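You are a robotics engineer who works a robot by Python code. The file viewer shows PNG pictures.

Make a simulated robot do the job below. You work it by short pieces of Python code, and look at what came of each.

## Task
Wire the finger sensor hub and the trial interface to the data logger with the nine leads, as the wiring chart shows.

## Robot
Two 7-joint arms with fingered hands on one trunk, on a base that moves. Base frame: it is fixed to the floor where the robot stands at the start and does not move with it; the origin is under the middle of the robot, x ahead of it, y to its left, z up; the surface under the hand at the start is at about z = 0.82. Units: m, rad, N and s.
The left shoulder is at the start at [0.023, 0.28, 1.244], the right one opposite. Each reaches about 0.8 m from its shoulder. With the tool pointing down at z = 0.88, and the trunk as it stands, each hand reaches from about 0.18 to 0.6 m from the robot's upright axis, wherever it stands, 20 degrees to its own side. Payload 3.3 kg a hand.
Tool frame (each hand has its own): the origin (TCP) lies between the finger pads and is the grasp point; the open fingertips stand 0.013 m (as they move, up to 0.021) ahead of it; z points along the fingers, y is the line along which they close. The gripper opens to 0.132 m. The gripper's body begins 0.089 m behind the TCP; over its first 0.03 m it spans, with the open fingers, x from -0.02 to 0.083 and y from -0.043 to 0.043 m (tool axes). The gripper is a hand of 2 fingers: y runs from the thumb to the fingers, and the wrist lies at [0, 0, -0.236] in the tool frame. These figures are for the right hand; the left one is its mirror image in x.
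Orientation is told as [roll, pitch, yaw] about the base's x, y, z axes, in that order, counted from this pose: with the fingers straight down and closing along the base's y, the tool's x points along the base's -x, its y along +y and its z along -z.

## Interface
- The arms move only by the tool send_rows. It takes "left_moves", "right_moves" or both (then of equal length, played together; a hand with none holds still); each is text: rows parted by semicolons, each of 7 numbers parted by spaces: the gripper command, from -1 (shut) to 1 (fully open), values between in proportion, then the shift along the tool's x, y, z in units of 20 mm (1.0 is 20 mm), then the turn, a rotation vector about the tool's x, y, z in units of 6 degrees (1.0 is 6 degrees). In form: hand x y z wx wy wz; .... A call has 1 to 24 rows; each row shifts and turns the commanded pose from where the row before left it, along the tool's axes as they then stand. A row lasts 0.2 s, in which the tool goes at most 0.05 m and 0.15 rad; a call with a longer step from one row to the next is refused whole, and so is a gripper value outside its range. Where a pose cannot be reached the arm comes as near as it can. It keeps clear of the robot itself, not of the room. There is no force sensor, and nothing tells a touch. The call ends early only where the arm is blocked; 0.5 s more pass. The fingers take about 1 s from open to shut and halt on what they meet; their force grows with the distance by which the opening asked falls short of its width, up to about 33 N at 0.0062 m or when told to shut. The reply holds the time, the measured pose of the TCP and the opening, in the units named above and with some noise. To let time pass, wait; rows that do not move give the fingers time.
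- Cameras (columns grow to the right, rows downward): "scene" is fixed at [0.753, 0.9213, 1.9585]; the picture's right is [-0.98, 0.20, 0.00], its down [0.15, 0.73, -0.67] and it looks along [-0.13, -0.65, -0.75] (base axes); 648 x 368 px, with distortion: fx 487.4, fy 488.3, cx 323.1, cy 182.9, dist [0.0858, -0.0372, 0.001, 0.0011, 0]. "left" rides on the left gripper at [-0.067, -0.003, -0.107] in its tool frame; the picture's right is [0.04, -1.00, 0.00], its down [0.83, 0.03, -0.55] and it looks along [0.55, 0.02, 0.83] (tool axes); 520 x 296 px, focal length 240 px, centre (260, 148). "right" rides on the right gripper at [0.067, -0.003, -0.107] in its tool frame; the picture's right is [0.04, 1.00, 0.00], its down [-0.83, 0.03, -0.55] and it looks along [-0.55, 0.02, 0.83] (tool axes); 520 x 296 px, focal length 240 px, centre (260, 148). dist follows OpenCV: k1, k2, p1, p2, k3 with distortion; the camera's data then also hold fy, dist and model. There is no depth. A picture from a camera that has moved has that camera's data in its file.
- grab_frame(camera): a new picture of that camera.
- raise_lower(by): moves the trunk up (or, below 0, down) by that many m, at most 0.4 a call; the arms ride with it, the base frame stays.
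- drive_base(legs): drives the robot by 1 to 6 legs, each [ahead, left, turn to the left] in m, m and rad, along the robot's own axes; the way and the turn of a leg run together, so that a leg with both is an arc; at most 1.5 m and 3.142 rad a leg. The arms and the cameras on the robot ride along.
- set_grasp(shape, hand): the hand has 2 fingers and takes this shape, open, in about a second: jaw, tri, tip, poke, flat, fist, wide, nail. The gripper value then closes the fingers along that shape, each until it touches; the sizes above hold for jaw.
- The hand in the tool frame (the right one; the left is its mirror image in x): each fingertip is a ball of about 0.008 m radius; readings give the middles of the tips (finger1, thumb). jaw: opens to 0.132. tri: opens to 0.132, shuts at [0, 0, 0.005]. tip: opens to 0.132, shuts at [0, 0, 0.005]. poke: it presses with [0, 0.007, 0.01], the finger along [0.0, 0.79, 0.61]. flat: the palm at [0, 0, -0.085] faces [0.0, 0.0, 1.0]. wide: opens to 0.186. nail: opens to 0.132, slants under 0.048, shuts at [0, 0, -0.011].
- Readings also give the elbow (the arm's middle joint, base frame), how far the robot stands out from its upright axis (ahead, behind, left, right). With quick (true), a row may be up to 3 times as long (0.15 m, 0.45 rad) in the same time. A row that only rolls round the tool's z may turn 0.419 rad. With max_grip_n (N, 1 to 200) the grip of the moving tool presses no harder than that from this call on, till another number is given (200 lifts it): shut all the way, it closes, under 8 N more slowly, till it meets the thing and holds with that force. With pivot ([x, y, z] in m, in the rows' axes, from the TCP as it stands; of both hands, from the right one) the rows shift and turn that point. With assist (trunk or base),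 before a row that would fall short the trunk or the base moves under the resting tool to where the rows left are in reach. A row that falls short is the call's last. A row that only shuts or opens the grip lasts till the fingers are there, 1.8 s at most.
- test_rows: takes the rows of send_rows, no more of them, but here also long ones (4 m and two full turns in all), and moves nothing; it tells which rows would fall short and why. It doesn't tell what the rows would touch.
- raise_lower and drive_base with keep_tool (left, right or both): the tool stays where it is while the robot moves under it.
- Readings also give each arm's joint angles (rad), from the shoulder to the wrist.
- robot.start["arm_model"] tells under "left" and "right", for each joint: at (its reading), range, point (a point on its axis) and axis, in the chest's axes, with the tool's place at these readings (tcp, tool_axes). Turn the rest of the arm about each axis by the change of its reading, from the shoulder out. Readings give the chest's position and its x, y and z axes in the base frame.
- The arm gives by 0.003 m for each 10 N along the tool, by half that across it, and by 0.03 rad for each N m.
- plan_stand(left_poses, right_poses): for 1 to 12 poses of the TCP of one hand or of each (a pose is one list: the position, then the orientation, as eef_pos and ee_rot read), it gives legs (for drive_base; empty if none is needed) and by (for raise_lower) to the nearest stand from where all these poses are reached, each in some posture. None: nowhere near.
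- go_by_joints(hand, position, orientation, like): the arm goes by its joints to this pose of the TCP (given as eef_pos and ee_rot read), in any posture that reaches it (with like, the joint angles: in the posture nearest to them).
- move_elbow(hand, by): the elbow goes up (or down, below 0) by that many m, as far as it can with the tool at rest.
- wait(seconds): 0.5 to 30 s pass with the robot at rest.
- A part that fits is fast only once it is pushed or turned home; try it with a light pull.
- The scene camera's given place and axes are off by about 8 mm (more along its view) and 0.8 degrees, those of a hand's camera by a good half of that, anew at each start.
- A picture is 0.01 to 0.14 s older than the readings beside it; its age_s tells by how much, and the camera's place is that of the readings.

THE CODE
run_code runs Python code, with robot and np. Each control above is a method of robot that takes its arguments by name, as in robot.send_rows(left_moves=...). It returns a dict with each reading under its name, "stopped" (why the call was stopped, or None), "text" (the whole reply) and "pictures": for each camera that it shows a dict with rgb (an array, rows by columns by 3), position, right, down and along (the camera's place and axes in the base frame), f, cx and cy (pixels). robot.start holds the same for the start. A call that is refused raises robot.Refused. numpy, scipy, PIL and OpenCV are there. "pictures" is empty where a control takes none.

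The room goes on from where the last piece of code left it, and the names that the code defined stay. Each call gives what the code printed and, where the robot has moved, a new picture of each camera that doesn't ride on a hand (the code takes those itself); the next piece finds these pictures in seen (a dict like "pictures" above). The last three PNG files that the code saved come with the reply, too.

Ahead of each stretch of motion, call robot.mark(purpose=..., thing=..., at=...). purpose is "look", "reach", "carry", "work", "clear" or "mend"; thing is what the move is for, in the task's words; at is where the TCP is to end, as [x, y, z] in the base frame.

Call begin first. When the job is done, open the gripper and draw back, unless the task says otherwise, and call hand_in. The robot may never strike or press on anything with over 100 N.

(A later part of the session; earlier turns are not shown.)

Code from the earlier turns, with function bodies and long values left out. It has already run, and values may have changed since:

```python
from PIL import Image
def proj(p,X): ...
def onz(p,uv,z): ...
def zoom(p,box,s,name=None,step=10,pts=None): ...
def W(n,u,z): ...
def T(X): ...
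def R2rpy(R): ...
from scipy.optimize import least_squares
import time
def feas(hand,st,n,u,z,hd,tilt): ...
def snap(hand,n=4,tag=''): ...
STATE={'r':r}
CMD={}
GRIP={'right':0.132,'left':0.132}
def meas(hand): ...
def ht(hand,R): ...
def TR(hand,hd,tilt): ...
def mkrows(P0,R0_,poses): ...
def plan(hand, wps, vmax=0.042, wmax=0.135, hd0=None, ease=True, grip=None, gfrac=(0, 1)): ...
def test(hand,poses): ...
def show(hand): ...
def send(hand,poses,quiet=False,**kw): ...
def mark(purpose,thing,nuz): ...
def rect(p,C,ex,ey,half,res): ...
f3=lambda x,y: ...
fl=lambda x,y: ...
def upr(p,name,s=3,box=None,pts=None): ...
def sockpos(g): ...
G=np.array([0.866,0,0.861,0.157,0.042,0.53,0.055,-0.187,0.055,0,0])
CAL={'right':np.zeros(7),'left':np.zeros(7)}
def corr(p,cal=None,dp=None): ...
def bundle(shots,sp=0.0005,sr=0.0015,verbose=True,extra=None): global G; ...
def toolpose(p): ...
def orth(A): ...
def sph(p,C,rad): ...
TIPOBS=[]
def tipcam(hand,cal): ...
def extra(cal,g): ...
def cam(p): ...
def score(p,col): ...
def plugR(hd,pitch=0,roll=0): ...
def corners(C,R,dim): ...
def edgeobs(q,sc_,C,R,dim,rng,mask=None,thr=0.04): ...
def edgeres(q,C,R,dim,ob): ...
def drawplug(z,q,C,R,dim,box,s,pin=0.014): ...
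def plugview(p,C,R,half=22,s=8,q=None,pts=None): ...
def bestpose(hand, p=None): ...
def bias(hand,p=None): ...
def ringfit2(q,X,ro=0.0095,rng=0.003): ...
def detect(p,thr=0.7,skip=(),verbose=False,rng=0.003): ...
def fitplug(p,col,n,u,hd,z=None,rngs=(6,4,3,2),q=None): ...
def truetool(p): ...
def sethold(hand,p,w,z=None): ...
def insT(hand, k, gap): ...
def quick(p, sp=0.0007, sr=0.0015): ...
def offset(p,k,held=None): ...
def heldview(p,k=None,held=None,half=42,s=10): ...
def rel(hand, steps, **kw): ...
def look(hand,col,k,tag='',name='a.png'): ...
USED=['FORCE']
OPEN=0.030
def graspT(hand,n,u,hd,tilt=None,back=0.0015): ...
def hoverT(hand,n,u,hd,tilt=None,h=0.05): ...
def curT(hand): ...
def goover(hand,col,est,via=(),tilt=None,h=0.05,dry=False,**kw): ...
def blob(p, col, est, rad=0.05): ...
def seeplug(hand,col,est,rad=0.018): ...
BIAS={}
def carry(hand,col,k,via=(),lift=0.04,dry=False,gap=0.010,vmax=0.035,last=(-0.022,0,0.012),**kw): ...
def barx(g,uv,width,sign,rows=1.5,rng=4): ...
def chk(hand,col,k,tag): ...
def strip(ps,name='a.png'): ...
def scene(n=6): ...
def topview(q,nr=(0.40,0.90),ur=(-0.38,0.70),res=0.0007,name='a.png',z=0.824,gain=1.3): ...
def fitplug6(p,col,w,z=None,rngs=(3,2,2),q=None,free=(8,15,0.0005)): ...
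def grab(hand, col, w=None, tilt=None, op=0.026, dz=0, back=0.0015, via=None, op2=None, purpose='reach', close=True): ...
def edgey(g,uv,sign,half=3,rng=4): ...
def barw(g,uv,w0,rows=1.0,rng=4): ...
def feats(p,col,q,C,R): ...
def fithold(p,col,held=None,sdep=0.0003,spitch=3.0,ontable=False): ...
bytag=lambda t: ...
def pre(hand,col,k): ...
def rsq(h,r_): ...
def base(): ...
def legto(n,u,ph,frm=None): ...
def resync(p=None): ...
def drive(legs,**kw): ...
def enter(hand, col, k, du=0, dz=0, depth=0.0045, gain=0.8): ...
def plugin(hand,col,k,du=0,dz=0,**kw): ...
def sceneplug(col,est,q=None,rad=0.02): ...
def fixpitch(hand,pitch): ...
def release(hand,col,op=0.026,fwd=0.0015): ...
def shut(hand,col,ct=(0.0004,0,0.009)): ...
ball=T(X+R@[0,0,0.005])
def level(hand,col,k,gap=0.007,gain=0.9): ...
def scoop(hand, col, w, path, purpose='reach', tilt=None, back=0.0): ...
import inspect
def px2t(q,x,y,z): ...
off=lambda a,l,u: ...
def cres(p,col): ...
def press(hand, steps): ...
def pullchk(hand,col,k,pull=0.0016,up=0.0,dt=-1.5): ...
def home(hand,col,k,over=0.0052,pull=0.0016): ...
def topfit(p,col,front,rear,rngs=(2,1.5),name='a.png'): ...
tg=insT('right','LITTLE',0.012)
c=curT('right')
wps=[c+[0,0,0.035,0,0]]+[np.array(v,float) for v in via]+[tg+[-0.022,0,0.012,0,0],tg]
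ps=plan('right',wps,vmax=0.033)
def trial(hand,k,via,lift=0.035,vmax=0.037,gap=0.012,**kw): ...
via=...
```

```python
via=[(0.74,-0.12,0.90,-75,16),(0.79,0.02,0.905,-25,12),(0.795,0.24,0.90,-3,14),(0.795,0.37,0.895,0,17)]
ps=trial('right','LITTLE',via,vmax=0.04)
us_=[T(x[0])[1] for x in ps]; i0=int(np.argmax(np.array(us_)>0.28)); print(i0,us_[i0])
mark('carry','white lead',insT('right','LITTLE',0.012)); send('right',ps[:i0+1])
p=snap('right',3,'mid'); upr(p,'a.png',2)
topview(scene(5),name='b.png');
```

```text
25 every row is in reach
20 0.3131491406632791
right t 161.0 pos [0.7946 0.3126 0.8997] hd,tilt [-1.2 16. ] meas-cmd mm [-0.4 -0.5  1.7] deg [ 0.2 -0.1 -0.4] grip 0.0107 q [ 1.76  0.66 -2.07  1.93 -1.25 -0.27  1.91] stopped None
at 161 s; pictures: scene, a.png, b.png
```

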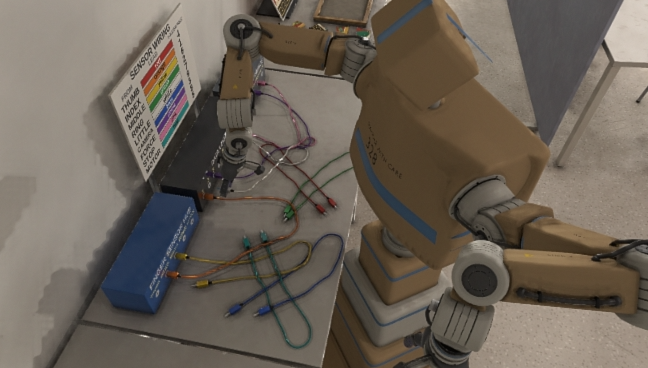

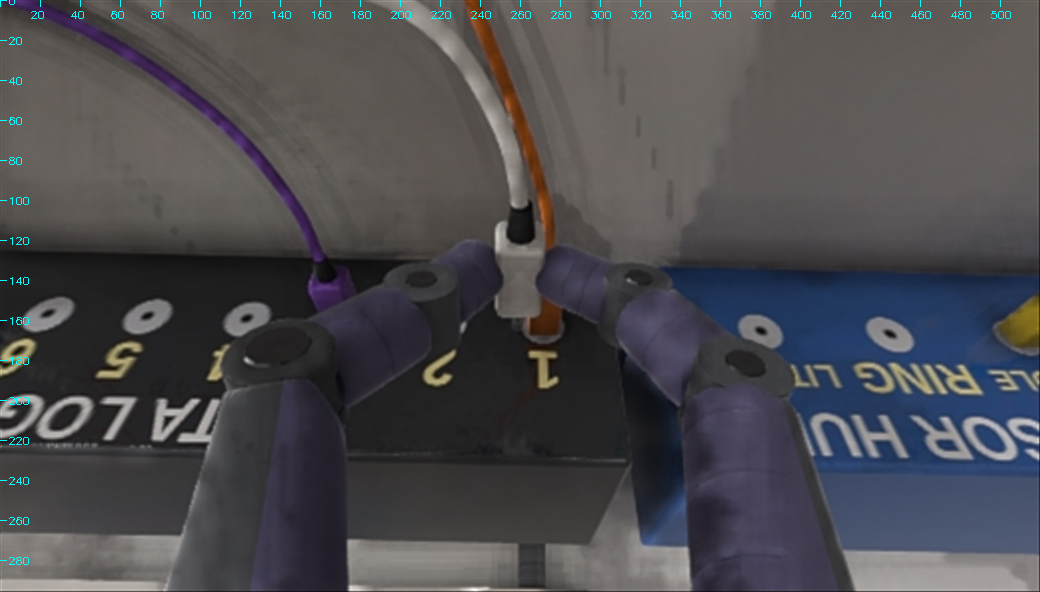

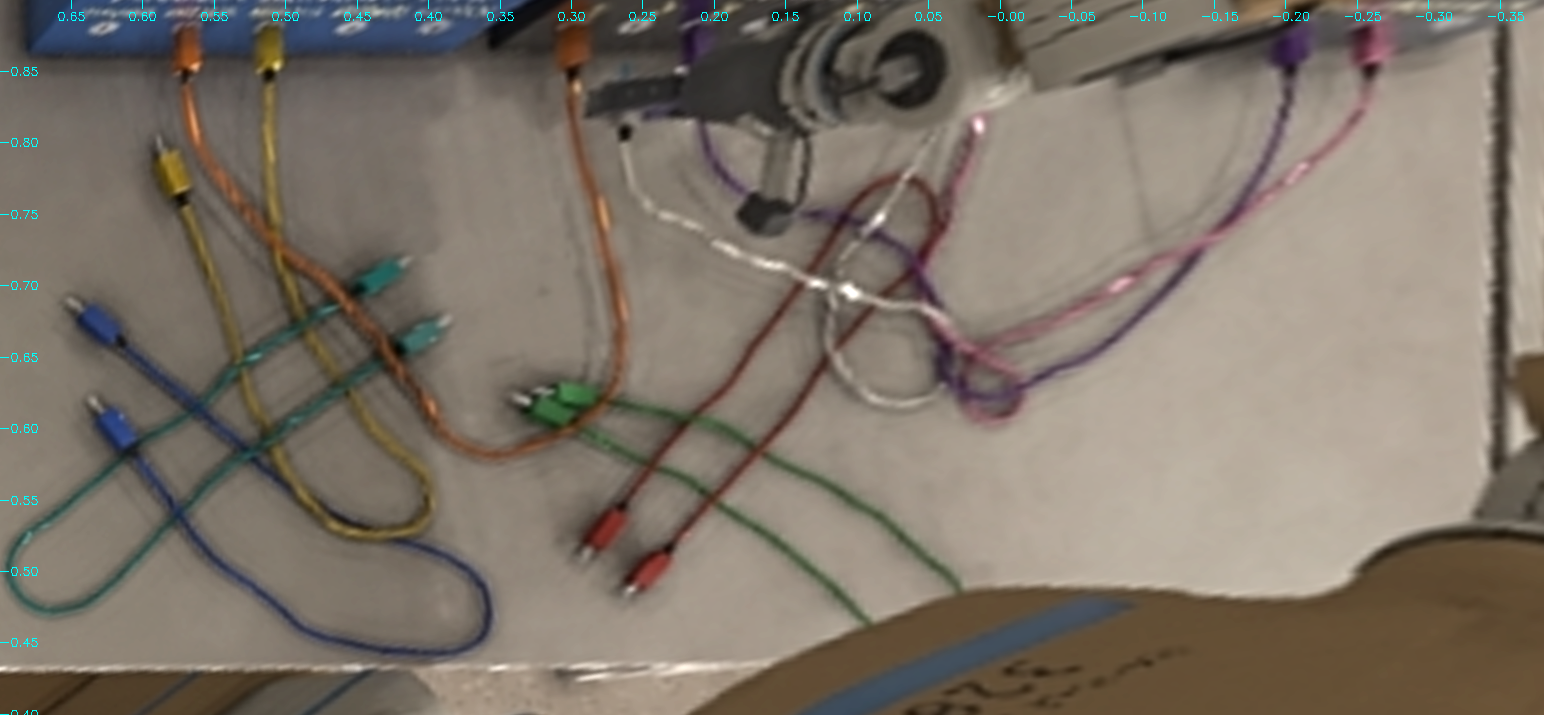

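```python
carry('right','white','LITTLE',via=[(0.797,0.375,0.894,0,17)],lift=0,gap=0.012,vmax=0.03)
topview(scene(5),name='b.png');
```

```text
right t 163.8 pos [0.8248 0.4208 0.8693] hd,tilt [ 0.4 17.2] meas-cmd mm [ 1.4 -0.1  0.5] deg [ 0.2 -0.3  0.2] grip 0.0104 q [ 1.63  0.32 -2.04  1.37 -1.16 -0.17  1.71] stopped None
obs ['2', 'LITTLE'] res 0.02 slip [-0.6  0.1 -0.   2.3  0.2] tip mm [-8.1  2.3  1.4] ang [2.4 0.4] bias [ 2.3 -0.4  0.7] dp [-0.4  0.7 -0.7  0.3  0.1 -0.2]
{'boot': [259.2, 22.9, 13.7], 'back': [259.1, 20.0, 25.0], 'front': [259.2, 23.4, 22.2], 'yf': [157.6, 6.3], 'yb': [122.0, 27.4]} [ 0.03 -0.02 -0.01 -0.    0.  ] [[0.0003, 0.0107, 0.0039], [-0.0009, -0.0135, 0.0039]]
at 165 s; pictures: scene, a.png, b.png
```

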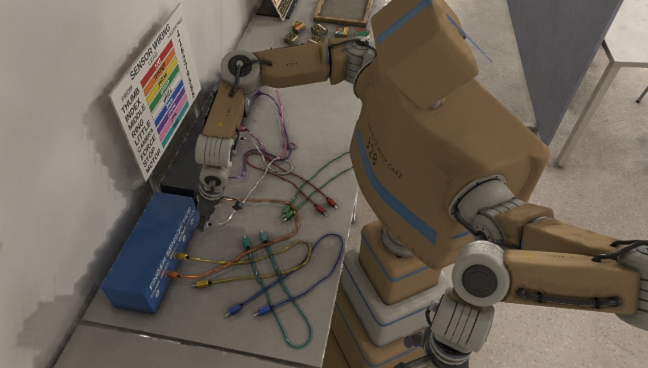

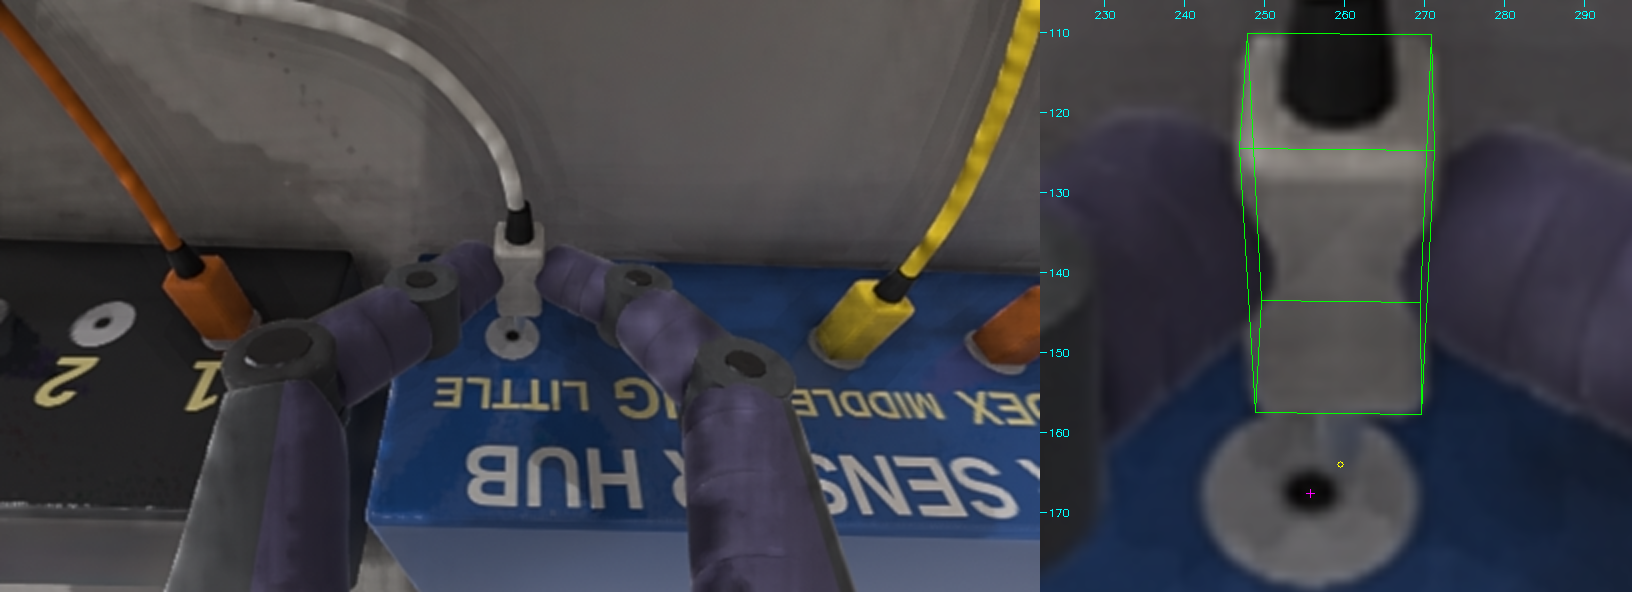

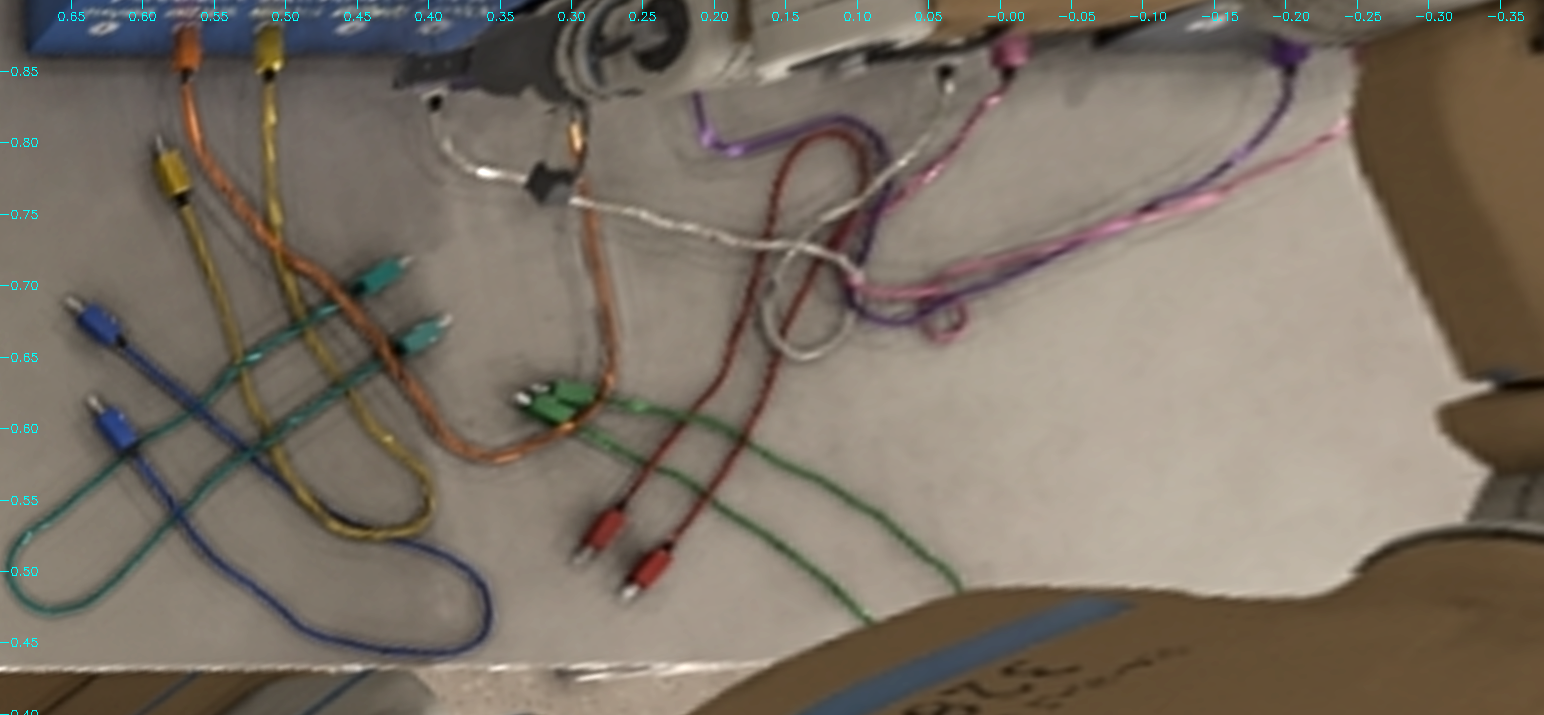

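```python
print(plugin('right','white','LITTLE',du=0.0,dz=0.0003))
```

```text
enter obs ['2'] tip mm [ 3.  -0.3 -1.5] lag [-1.5 -0.2 -1.1] lag(read) [-2.5 -0.1 -0.9] grip 0.0104
slip at entry [ 0.2 -0.4 -0.  -0.3  3.2]
home obs ['2', 'RING'] tip mm [13.3  0.  -0.8] lag [-5.1  0.1 -0.2] lag(read) [-6.1  0.6 -0.4] grip 0.0113
ring 6.1
home obs ['2', 'RING'] tip mm [13.7  0.1 -0.8] lag [-6.5  0.1  0.2] lag(read) [-7.5  0.6  0.1] grip 0.0116
ring 6.1
home obs ['2', 'RING'] tip mm [13.8  0.  -0.6] lag [-8.1  0.1  0.9] lag(read) [-9.1  0.8  0.7] grip 0.0115
ring 5.8
pull obs ['2'] tip mm [12.3 -0.2 -1.2] lag [ 0.6 -0.2 -0.6] lag(read) [ 0.7 -0.5 -0.3] grip 0.0113
ring after pull 5.7
True
at 170 s; pictures: scene, a.png
```

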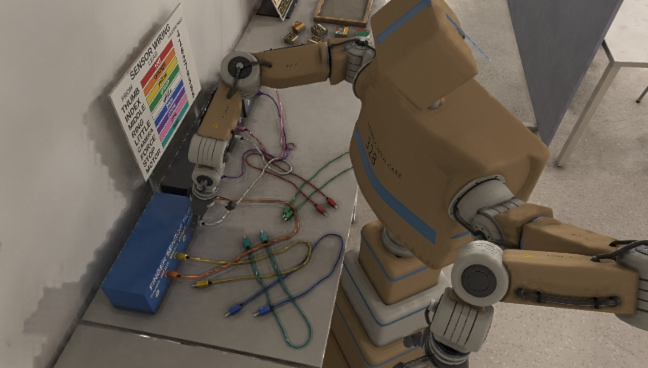

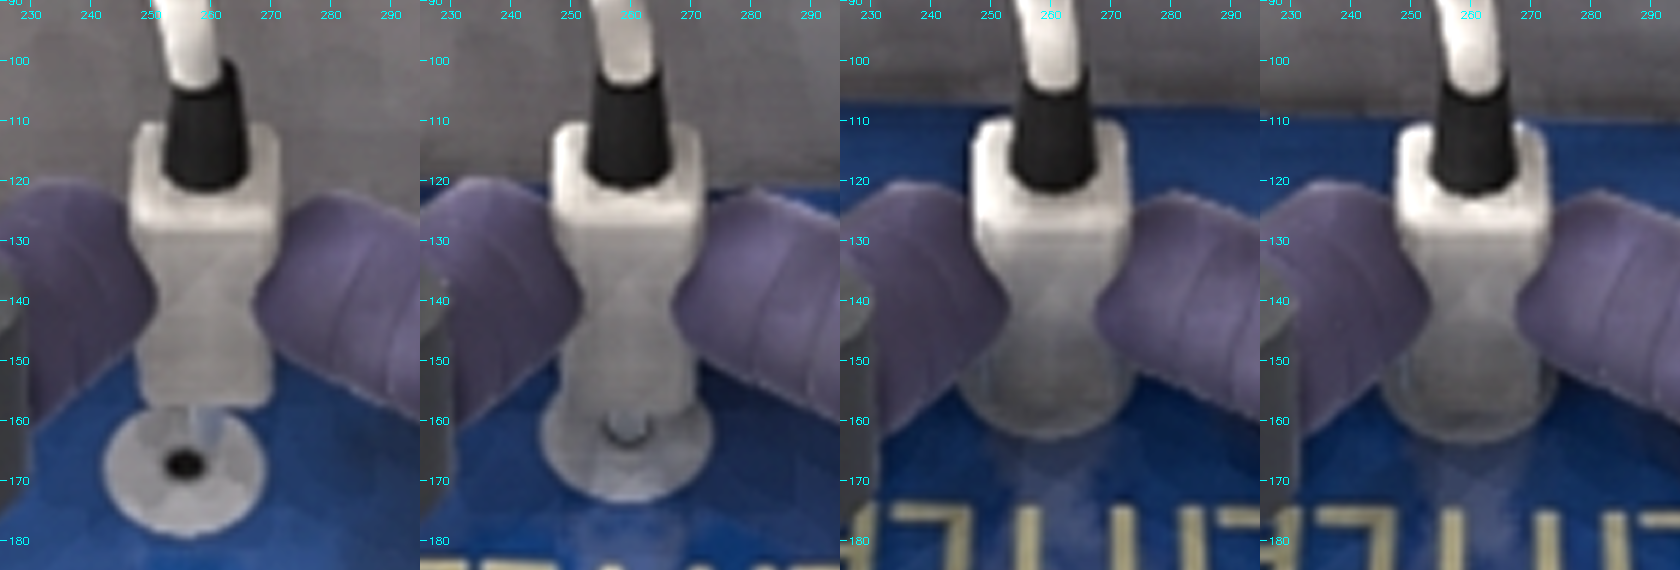

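```python
print(type(ball)); 
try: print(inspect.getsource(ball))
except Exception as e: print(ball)
pl=snap('left',8,'left tips'); r=STATE['r']; print(r['left_fingertips'],r['left_grip_width'],r['left_joint angles']); print(T(meas('left')[0]),ht('left',meas('left')[1]))
qt=tipcam('left',CAL['left']); tl=np.array(r['left_fingertips'])
ims=[]
for t in tl:
    c=proj(qt,t)[0]; print(c); ims.append(zoom(np.clip(pl['rgb']*1.8,0,255).astype(np.uint8),(int(c[0])-35,int(c[1])-35,int(c[0])+35,int(c[1])+35),8,pts=sph(qt,t,0.008)))
Image.fromarray(np.hstack(ims)).save('a.png'); upr(pl,'b.png',2)
R_=(0.2746,0.332,36.4); L_=(0.275,0.0,-36); L2=(0.275,-0.05,-49)
def fe(hand,st,*a,dz=0): 
    m,q=feas(hand,(*st,dz),*a); return '%5.2f %s'%(m,np.round(q,2))
print('blue2 L hand at R',fe('left',R_,0.599,0.619,0.8354,40,18))
print('blue2 R hand at R',fe('right',R_,0.599,0.619,0.8354,40,18))
for nm,a in dict(blue1=(0.57,0.40,0.8354,85,18),blue1b=(0.6,0.45,0.8354,80,18),tn=(0.661,0.41,0.8354,-62,18),tf=(0.704,0.437,0.8354,-57,18),Y1=(0.78,0.58,0.8354,22,18),p5=(0.85,0.156,0.867,0,18),p9=(0.85,-0.013,0.867,0,18),CAM=(0.85,-0.107,0.867,0,18),MOT=(0.85,-0.272,0.867,0,18)).items():
    print(nm,'| L',fe('left',L_,*a),'| L2',fe('left',L2,*a))
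```

```text
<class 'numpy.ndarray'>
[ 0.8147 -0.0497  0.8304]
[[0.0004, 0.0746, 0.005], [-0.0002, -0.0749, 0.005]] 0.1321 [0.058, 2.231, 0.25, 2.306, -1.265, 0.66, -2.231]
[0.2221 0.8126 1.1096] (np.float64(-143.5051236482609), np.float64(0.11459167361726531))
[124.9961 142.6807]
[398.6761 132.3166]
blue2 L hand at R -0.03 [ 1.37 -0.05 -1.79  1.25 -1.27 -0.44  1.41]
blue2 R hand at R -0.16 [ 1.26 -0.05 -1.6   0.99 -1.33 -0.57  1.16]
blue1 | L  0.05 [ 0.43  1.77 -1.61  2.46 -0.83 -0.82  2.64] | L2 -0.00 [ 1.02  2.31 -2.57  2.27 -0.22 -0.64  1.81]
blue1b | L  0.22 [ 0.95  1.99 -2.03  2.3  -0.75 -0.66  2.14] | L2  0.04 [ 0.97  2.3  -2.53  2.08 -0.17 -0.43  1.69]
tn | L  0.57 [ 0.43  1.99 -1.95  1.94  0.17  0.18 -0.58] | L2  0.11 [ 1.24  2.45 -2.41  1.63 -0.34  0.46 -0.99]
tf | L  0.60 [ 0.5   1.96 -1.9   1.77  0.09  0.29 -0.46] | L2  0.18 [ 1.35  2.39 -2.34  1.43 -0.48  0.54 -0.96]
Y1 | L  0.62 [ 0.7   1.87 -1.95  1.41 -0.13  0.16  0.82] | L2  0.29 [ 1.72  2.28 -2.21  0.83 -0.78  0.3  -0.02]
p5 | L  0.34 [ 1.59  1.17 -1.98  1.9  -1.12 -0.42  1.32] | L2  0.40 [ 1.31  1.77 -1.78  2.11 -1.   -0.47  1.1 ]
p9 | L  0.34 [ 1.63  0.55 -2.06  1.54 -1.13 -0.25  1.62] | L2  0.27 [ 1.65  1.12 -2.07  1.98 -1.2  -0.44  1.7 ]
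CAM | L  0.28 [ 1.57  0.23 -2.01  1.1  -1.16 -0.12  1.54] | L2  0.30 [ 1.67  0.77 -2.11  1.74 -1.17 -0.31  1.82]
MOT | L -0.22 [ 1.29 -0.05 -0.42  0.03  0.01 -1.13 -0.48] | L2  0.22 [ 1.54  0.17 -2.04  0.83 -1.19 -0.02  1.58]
at 170 s; pictures: a.png, b.png
```

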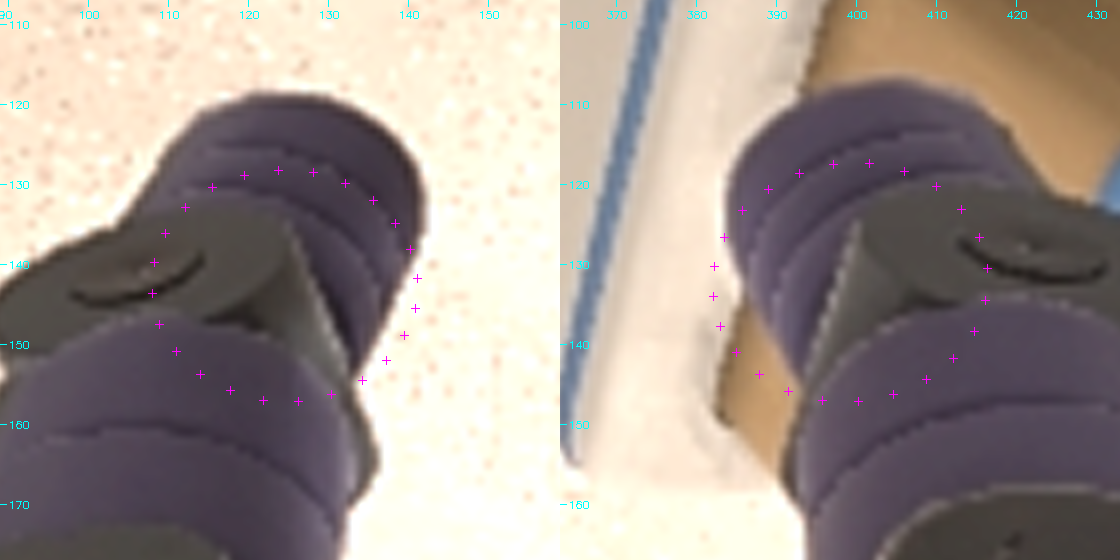

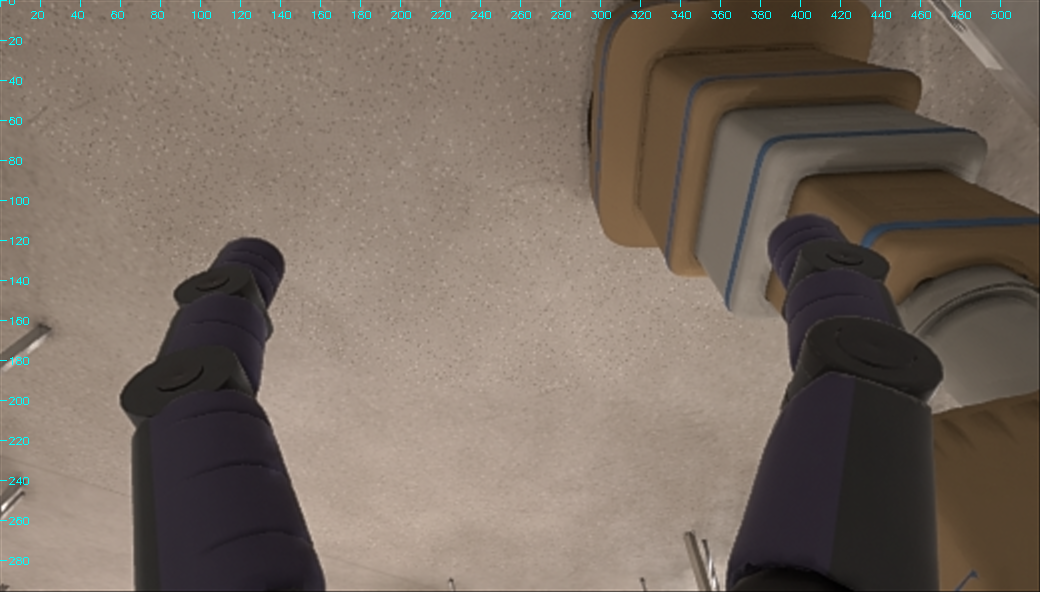

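```python
TIPOBS+= [('left',tl[0],np.array([126.1,132.9]),1.5),('left',tl[1],np.array([400.1,121.9]),1.5)]
s=least_squares(lambda c:np.r_[extra({'right':CAL['right'],'left':c},G),c/np.r_[[0.003]*3,[0.006]*3,0.002]],np.zeros(7),x_scale=.001); CAL['left']=s.x; print(s.x*1e3)
print({k:v for k,v in STATE['r'].items() if k not in('pictures','text') and 'joint' not in k})
PO=dict(b1=(0.52,0.41,0.8354,65,18),tn=(0.661,0.41,0.8354,-62,18),tf=(0.704,0.437,0.8354,-57,18),Y1=(0.78,0.58,0.8354,22,18),p5=(0.85,0.156,0.867,0,18),CAM=(0.85,-0.107,0.867,0,18),MOT=(0.855,-0.272,0.867,0,18))
t0=time.time()
for st in [(0.275,-0.05,-49),(0.275,-0.08,-42),(0.275,-0.11,-36),(0.275,-0.12,-42),(0.275,-0.15,-30),(0.275,-0.08,-48)]:
    print(st,{k:round(feas('left',(*st,0),*a)[0],2) for k,a in PO.items()})
print(time.time()-t0)
q=scene(4)
for nm,px in dict(part=(545,152),leg1=(560,167),leg2=(610,70)).items(): print(nm,T(onz(q,np.array([px],float),0.0)[0]))
```

```text
[-0.5821  4.9689  0.1454  2.6063  0.48   -0.4874  0.0088]
{'stopped': None, 'clock': 170.2, 'left_eef_pos': [0.515, 0.6667, 1.1096], 'left_ee_rot': [-0.001, 0.002, 0.246], 'left_grip_width': 0.1321, 'left_shape': 'jaw', 'left_fingertips': [[0.0004, 0.0746, 0.005], [-0.0002, -0.0749, 0.005]], 'left_elbow': [0.3, 0.7044, 1.433], 'right_eef_pos': [0.9418, 0.0646, 0.8668], 'right_ee_rot': [0.006, -0.307, -0.416], 'right_grip_width': 0.0113, 'right_shape': 'jaw', 'right_fingertips': [[0.0003, 0.0107, 0.0039], [-0.0004, -0.0112, 0.0036]], 'right_elbow': [0.7644, -0.0561, 1.2452], 'trunk travel left (down, up)': [-0.528, 0.232], 'robot x, y, heading': [0.3805, 0.2022, 0.244], 'stands out': [0.543, 0.303, 0.583, 0.418], 'chest position': [0.3889, 0.2034, 1.2476], 'chest axes': [[0.9701, 0.2422, -0.0176], [-0.2423, 0.9702, -0.0006], [0.017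, 0.0049, 0.9998]]}
(0.275, -0.05, -49) {'b1': np.float64(-0.16), 'tn': np.float64(0.11), 'tf': np.float64(0.18), 'Y1': np.float64(0.29), 'p5': np.float64(0.4), 'CAM': np.float64(0.3), 'MOT': np.float64(0.22)}
(0.275, -0.08, -42) {'b1': np.float64(-0.04), 'tn': np.float64(0.2), 'tf': np.float64(0.29), 'Y1': np.float64(0.27), 'p5': np.float64(0.49), 'CAM': np.float64(0.32), 'MOT': np.float64(0.11)}
(0.275, -0.11, -36) {'b1': np.float64(0.01), 'tn': np.float64(0.34), 'tf': np.float64(0.36), 'Y1': np.float64(-0.1), 'p5': np.float64(0.44), 'CAM': np.float64(0.34), 'MOT': np.float64(0.05)}
(0.275, -0.12, -42) {'b1': np.float64(-0.03), 'tn': np.float64(0.23), 'tf': np.float64(0.31), 'Y1': np.float64(-0.17), 'p5': np.float64(0.52), 'CAM': np.float64(0.32), 'MOT': np.float64(0.29)}
(0.275, -0.15, -30) {'b1': np.float64(0.33), 'tn': np.float64(0.46), 'tf': np.float64(0.37), 'Y1': np.float64(-0.03), 'p5': np.float64(0.47), 'CAM': np.float64(0.36), 'MOT': np.float64(0.02)}
(0.275, -0.08, -48) {'b1': np.float64(-0.13), 'tn': np.float64(0.12), 'tf': np.float64(0.2), 'Y1': np.float64(0.06), 'p5': np.float64(0.43), 'CAM': np.float64(0.29), 'MOT': np.float64(0.29)}
1.732971429824829
part [-0.4659 -0.997   0.    ]
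leg1 [-0.5334 -0.8955  0.    ]
leg2 [-0.9198 -1.8435  0.    ]
at 170 s; pictures: none, as the robot has not moved
```

```python
PO['p9']=(0.85,-0.013,0.867,0,18); PO['b1t']=(0.52,0.41,0.8354,65,5); PO['b1f']=(0.55,0.44,0.8354,60,18)
for st in [(0.275,-0.06,-47,0),(0.275,-0.06,-47,0.06),(0.275,-0.06,-47,0.1),(0.275,-0.03,-33,0),(0.275,-0.03,-33,0.05),(0.275,-0.06,-30,0.0)]:
    print(st,{k:float(round(feas('left',st,*a)[0],2)) for k,a in PO.items()})
for M_ in [(0.275,0.25,0),(0.275,0.2,-10),(0.275,0.28,10)]:
    print(M_)
    for a in [(0.599,0.619,0.8354,40,18),(0.56,0.58,1.0,30,25),(0.53,0.5,1.15,0,40),(0.5,0.42,1.3,-40,60),(0.48,0.33,1.42,-60,80),(0.48,0.25,1.38,-70,70),(0.48,0.2,1.3,-70,60)]:
        print('  ',a,fe('left',M_,*a))
```

```text
(0.275, -0.06, -47, 0) {'b1': -0.12, 'tn': 0.16, 'tf': 0.23, 'Y1': 0.35, 'p5': 0.43, 'CAM': 0.3, 'MOT': 0.19, 'p9': 0.28, 'b1t': -0.03, 'b1f': -0.06}
(0.275, -0.06, -47, 0.06) {'b1': -0.19, 'tn': 0.09, 'tf': 0.18, 'Y1': -0.05, 'p5': 0.56, 'CAM': 0.38, 'MOT': 0.2, 'p9': 0.42, 'b1t': -0.08, 'b1f': -0.12}
(0.275, -0.06, -47, 0.1) {'b1': -0.24, 'tn': 0.06, 'tf': 0.18, 'Y1': -0.19, 'p5': 0.67, 'CAM': 0.45, 'MOT': 0.17, 'p9': 0.53, 'b1t': -0.12, 'b1f': -0.17}
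(0.275, -0.03, -33, 0) {'b1': 0.06, 'tn': 0.59, 'tf': 0.64, 'Y1': 0.68, 'p5': 0.37, 'CAM': 0.3, 'MOT': -0.2, 'p9': 0.35, 'b1t': 0.18, 'b1f': 0.17}
(0.275, -0.03, -33, 0.05) {'b1': 0.22, 'tn': 0.66, 'tf': 0.69, 'Y1': 0.72, 'p5': 0.51, 'CAM': 0.28, 'MOT': -0.23, 'p9': 0.4, 'b1t': 0.32, 'b1f': 0.32}
(0.275, -0.06, -30, 0.0) {'b1': 0.12, 'tn': 0.62, 'tf': 0.69, 'Y1': 0.75, 'p5': 0.39, 'CAM': 0.32, 'MOT': -0.18, 'p9': 0.36, 'b1t': 0.26, 'b1f': 0.24}
(0.275, 0.25, 0)
   (0.599, 0.619, 0.8354, 40, 18)  0.28 [ 1.56  0.86 -2.15  2.14 -1.19 -0.61  1.96]
   (0.56, 0.58, 1.0, 30, 25) -0.11 [ 2.36  0.57 -2.35  2.51 -1.23 -0.26  2.52]
   (0.53, 0.5, 1.15, 0, 40) -0.19 [ 2.79  0.9  -1.34  2.51 -1.28  0.67  2.24]
   (0.5, 0.42, 1.3, -40, 60) -0.09 [ 2.59  1.19 -0.82  2.51 -1.14  0.7   1.57]
   (0.48, 0.33, 1.42, -60, 80) -0.00 [ 0.49  2.15  0.74  2.51 -0.14  0.25  1.33]
   (0.48, 0.25, 1.38, -70, 70)  0.09 [-0.05  2.36  1.19  2.42 -0.17  0.19  1.27]
   (0.48, 0.2, 1.3, -70, 60)  0.07 [ 2.46  0.47 -1.23  2.44 -0.81  0.04  1.35]
(0.275, 0.2, -10)
   (0.599, 0.619, 0.8354, 40, 18)  0.26 [ 1.33  1.39 -1.93  2.25 -1.15 -0.7   1.67]
   (0.56, 0.58, 1.0, 30, 25) -0.16 [ 2.81  1.33 -2.54  2.51 -1.47 -0.09  2.2 ]
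   (0.53, 0.5, 1.15, 0, 40) -0.23 [ 1.54  2.29  0.22  2.51 -0.98  1.09  1.64]
   (0.5, 0.42, 1.3, -40, 60) -0.07 [ 1.57  2.08  0.14  2.51 -0.74  0.99  1.34]
   (0.48, 0.33, 1.42, -60, 80) -0.01 [ 1.17  2.03  0.32  2.51 -0.32  0.59  1.39]
   (0.48, 0.25, 1.38, -70, 70) -0.01 [ 0.5   2.16  0.78  2.51 -0.18  0.42  1.36]
   (0.48, 0.2, 1.3, -70, 60) -0.06 [ 2.54  0.76 -1.05  2.51 -0.92  0.26  1.57]
(0.275, 0.28, 10)
   (0.599, 0.619, 0.8354, 40, 18)  0.30 [ 1.58  0.52 -2.13  1.96 -1.16 -0.49  1.95]
   (0.56, 0.58, 1.0, 30, 25) -0.01 [ 2.25  0.3  -2.2   2.51 -1.16 -0.2   2.42]
   (0.53, 0.5, 1.15, 0, 40) -0.12 [ 2.74  0.5  -1.64  2.51 -1.14  0.21  2.24]
   (0.5, 0.42, 1.3, -40, 60) -0.06 [ 2.54  0.96 -1.09  2.51 -1.01  0.36  1.48]
   (0.48, 0.33, 1.42, -60, 80)  0.07 [ 0.03  2.28  1.05  2.44 -0.06  0.09  1.21]
   (0.48, 0.25, 1.38, -70, 70)  0.23 [ 2.35  0.54 -1.14  2.28 -0.68  0.11  1.09]
   (0.48, 0.2, 1.3, -70, 60)  0.25 [ 2.4   0.29 -1.3   2.26 -0.68  0.01  1.14]
at 170 s; pictures: none, as the robot has not moved
```

```python
q=scene(16); topview(q,(0.42,0.82),(0.22,0.72),0.0004,'a.png',gain=1.6);
```

```text
at 170 s; pictures: a.png
```

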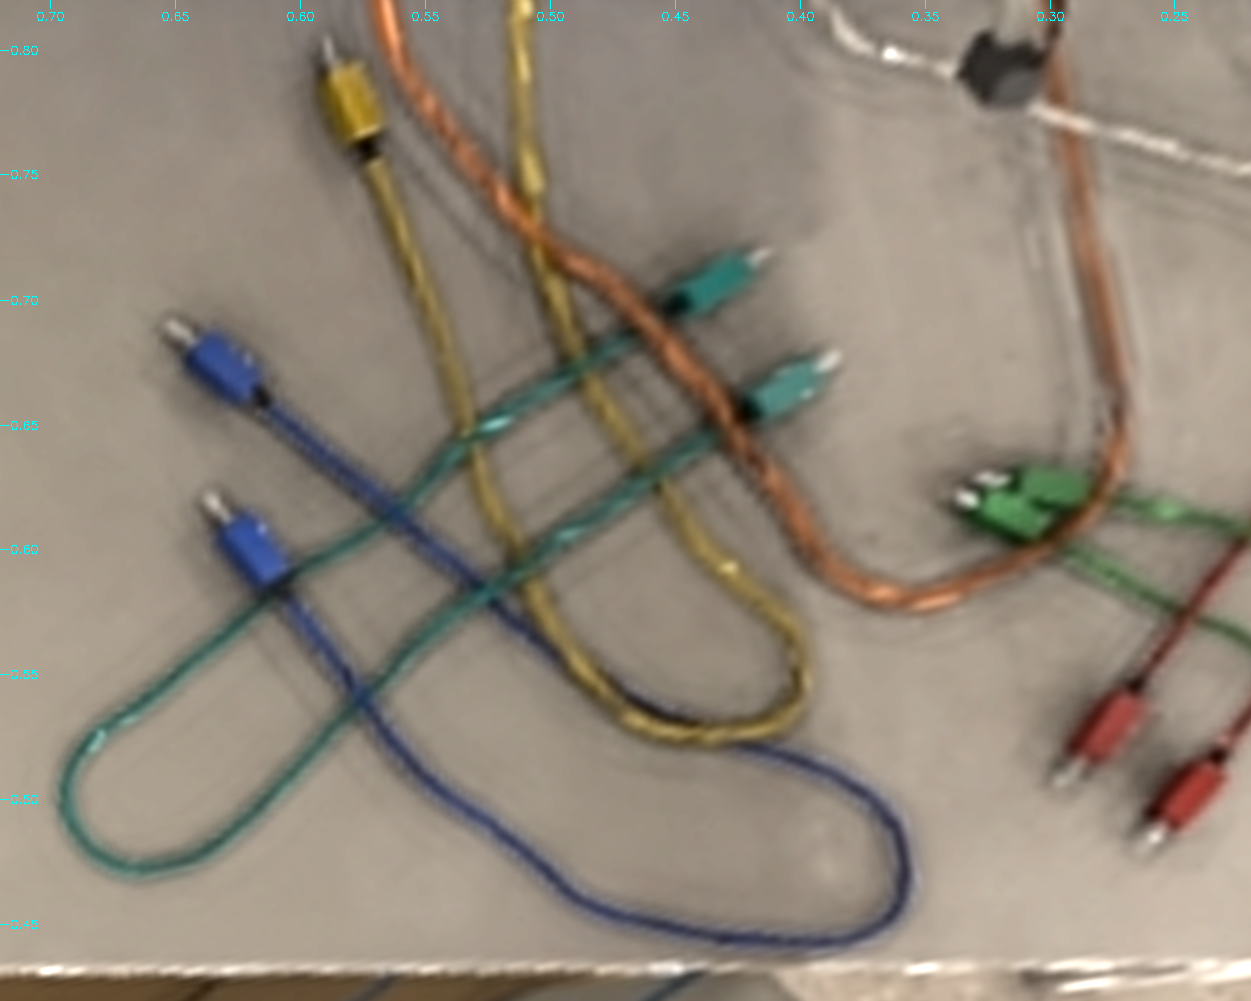

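```python
def r2t(x,y,st=None):
    b=base() if st is None else st; a=np.radians(b[2]); return b[0]+x*np.cos(a)-y*np.sin(a),b[1]+x*np.sin(a)+y*np.cos(a)
M_=(0.2,0.30,8); B_=(0.12,-0.12,-35)
print('grasp',fe('left',M_,0.599,0.619,0.8354,40,18))
for a in [(0.30,0.12,1.0,0,5),(0.30,0.14,1.0,0,10),(0.32,0.14,1.02,0,10),(0.30,0.18,1.0,-10,10)]:
    print(a,fe('left',M_,*r2t(a[0],a[1],M_),a[2],a[3]+8,a[4]))
c=curT('right'); up=c+[-0.008,0,0.028,0,0]; pk=(*r2t(0.35,-0.36),1.05,30,5)
ps=plan('right',[up,(0.79,0.37,0.95,8,14),pk]); print(pk,len(ps),test('right',ps))
```

```text
grasp  0.33 [ 1.55  0.42 -2.06  1.64 -1.14 -0.36  1.79]
(0.3, 0.12, 1.0, 0, 5)  0.23 [ 2.13  0.18 -1.94  2.19 -1.08  0.22  1.98]
(0.3, 0.14, 1.0, 0, 10)  0.19 [ 2.16  0.22 -1.96  2.32 -1.08  0.11  2.05]
(0.32, 0.14, 1.02, 0, 10)  0.27 [ 2.21  0.25 -1.97  2.24 -1.08  0.19  1.95]
(0.3, 0.18, 1.0, -10, 10)  0.10 [ 2.18  0.39 -2.03  2.41 -1.06  0.06  1.77]
(np.float64(0.7700525319139846), np.float64(0.24970389828791695), 1.05, 30, 5) 8 every row is in reach
right fingertips at the last pose, as now bent (base frame): [[0.806, -0.052, 1.046], [0.809, -0.074, 1.047]]
at 170 s; pictures: scene
```

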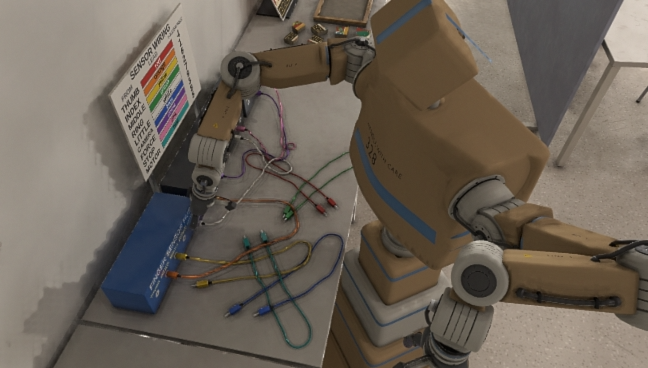

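```python
up=release('right','white')
ps=plan('right',[up,(0.79,0.37,0.95,8,14),pk],grip=OPEN); mark('clear','white lead',pk); send('right',ps)
p=snap('right',4,'park'); upr(p,'b.png',2)
mark('reach','blue lead',graspT('left',0.599,0.619,40))
print(legto(*M_)); drive([legto(*M_)])
show('left'); show('right')
```

```text
right t 173.1 pos [0.7699 0.2488 1.0497] hd,tilt [30.1  5. ] meas-cmd mm [-0.2 -0.9 -0.3] deg [0.1 0.1 0.1] grip 0.0288 q [ 2.38  0.93 -2.19  2.11 -1.34  0.32  1.2 ] stopped None
[-0.08179857939538177, -0.0014618040089823781, -0.49532741228718347]
base [0.1982 0.2985 7.8469] stopped None chest z 1.2485
left t 175.0 pos [0.3835 0.747  1.1088] hd,tilt [-172.1    0.2] meas-cmd mm [0. 0. 0.] deg [0. 0. 0.] grip 0.1321 q [ 0.05  2.23  0.25  2.3  -1.26  0.66 -2.23] stopped None
right t 175.0 pos [ 0.5959 -0.01    1.0491] hd,tilt [1.5 4.9] meas-cmd mm [0. 0. 0.] deg [0. 0. 0.] grip 0.0288 q [ 2.38  0.92 -2.19  2.11 -1.34  0.32  1.2 ] stopped None
at 175 s; pictures: scene, b.png
```

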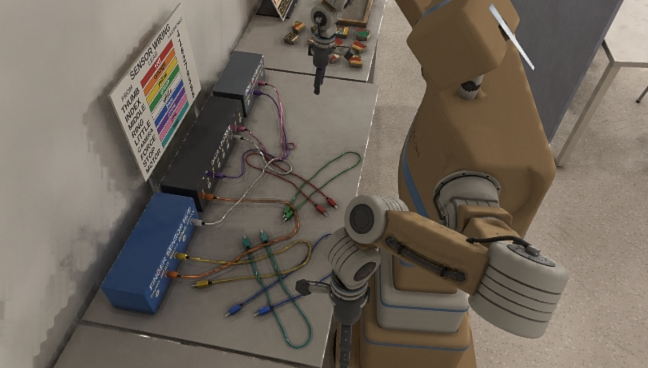

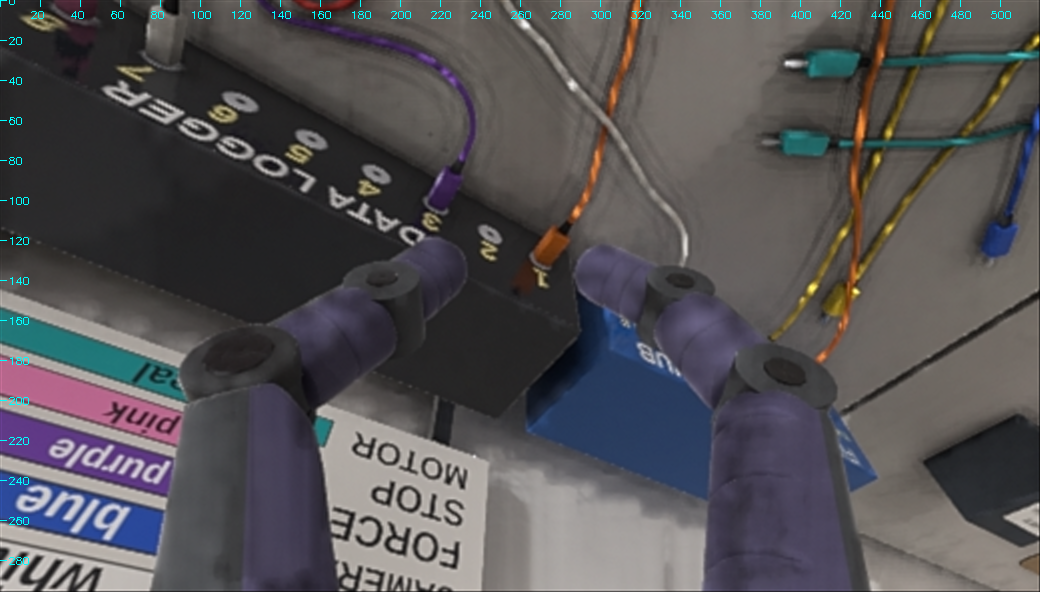

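```python
topview(scene(6),name='b.png')
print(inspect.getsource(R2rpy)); print(R2rpy(meas('left')[1]),STATE['r']['left_ee_rot'])
a=(0.565,0.598,0.945,27,20); m,qq=feas('left',(*base(),0),*a); print(m,qq)
mark('reach','blue lead',graspT('left',0.599,0.619,40))
r=robot.go_by_joints(hand='left',position=W(*a[:3]).tolist(),orientation=list(map(float,R2rpy(TR('left',a[3],a[4])))),like=qq.tolist()); STATE['r']=r; print(r['stopped'])
CMD['left']=meas('left'); GRIP['left']=0.132; show('left')
p=snap('left',8,'left way'); detect(p,skip=USED,verbose=True,rng=0.005); upr(p,'a.png',2,pts=proj(cam(p),list(sockpos(G).values())))
```

```text
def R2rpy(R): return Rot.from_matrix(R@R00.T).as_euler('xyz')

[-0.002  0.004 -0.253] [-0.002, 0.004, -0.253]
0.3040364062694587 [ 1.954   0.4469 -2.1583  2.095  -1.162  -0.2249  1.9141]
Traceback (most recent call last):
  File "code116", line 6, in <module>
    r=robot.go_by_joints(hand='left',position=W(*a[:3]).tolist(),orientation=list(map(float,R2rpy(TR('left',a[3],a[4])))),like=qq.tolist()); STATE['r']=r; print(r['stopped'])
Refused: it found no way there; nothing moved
at 175 s; pictures: scene, b.png
```

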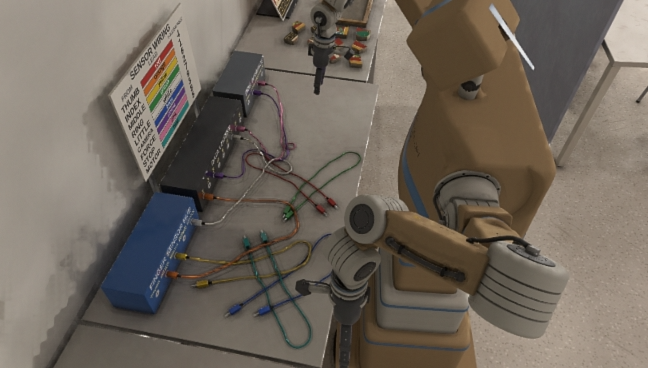

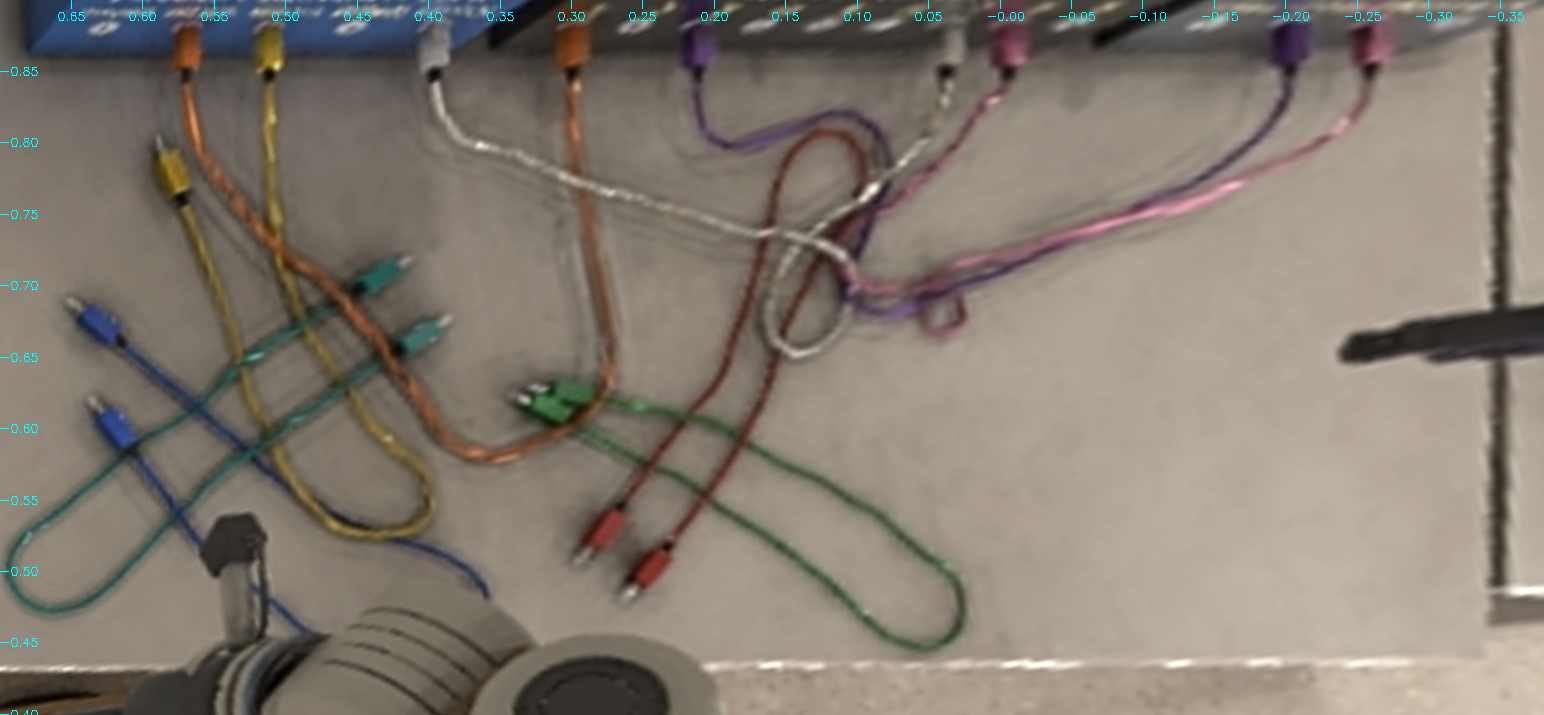

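```python
GRIP['left']=0.132
ps=plan('left',[(0.50,0.66,1.05,-75,6),a],wmax=0.145,grip=OPEN,gfrac=(0.2,0.9)); print(len(ps),test('left',ps))
print(robot.test_rows(left_moves=';'.join(mkrows(*CMD['left'],ps[1::2]+([ps[-1]] if len(ps)%2 else []))))['text'])
```

```text
26 every row is in reach
left fingertips at the last pose, as now bent (base frame): [[0.739, 0.271, 0.956], [0.757, 0.419, 0.956]]
left hand would fall short: row 13 (row 13: joint 1, 2 at its end (1 is at the shoulder); short by 0.017 m and 0.209 rad; another posture of the arm reaches the last pose; with assist the robot looks for a place from which the rows are in reach)
left fingertips at the last pose, as now bent (base frame): [[0.757, 0.264, 0.942], [0.745, 0.413, 0.942]]
at 175 s; pictures: scene
```

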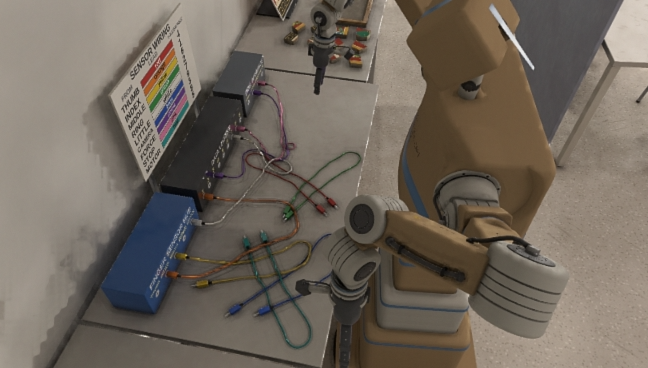

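```python
def ltest(hand,ps,step=2):
    sub=ps[step-1::step]+([ps[-1]] if len(ps)%step else [])
    return robot.test_rows(**{hand+'_moves':';'.join(mkrows(*CMD[hand],sub))})['text'].split('\n')[0][:230]
hv=hoverT('left',0.599,0.619,40); g=graspT('left',0.599,0.619,40)
for via in ([(0.56,0.74,0.98,-75,6)],[(0.52,0.80,0.95,-90,6)],[(0.6,0.68,0.98,-75,10)],[(0.45,0.72,0.95,-110,0)],[(0.62,0.72,1.0,-60,15)]):
    ps=plan('left',via+[a,hv,g],wmax=0.145,grip=OPEN,gfrac=(0.2,0.9)); print(via,len(ps),ltest('left',ps))
```

```text
[(0.56, 0.74, 0.98, -75, 6)] 29 left hand would fall short: row 12, 13, 14, 15 (row 12: joint 1, 2 at its end (1 is at the shoulder); short by 0.005 m and 0.052 rad; another posture of the arm reaches the last pose; with assist the robot looks for a place from w
[(0.52, 0.8, 0.95, -90, 6)] 29 left hand would fall short: row 12, 13, 14, 15 (row 12: joint 1, 2 at its end (1 is at the shoulder); short by 0.005 m and 0.052 rad; another posture of the arm reaches the last pose; with assist the robot looks for a place from w
[(0.6, 0.68, 0.98, -75, 10)] 29 left hand would fall short: row 12, 13, 14, 15 (row 12: joint 1, 2 at its end (1 is at the shoulder); short by 0.005 m and 0.087 rad; another posture of the arm reaches the last pose; with assist the robot looks for a place from w
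[(0.45, 0.72, 0.95, -110, 0)] 29 left hand would fall short: row 12, 13, 14, 15 (row 12: joint 1, 2 at its end (1 is at the shoulder); short by 0.006 m and 0.07 rad; another posture of the arm reaches the last pose; with assist the robot looks for a place from wh
[(0.62, 0.72, 1.0, -60, 15)] 29 left hand would fall short: row 12, 13, 14, 15 (row 12: joint 1, 2 at its end (1 is at the shoulder); short by 0.005 m and 0.035 rad; another posture of the arm reaches the last pose; with assist the robot looks for a place from w
at 175 s; pictures: scene
```

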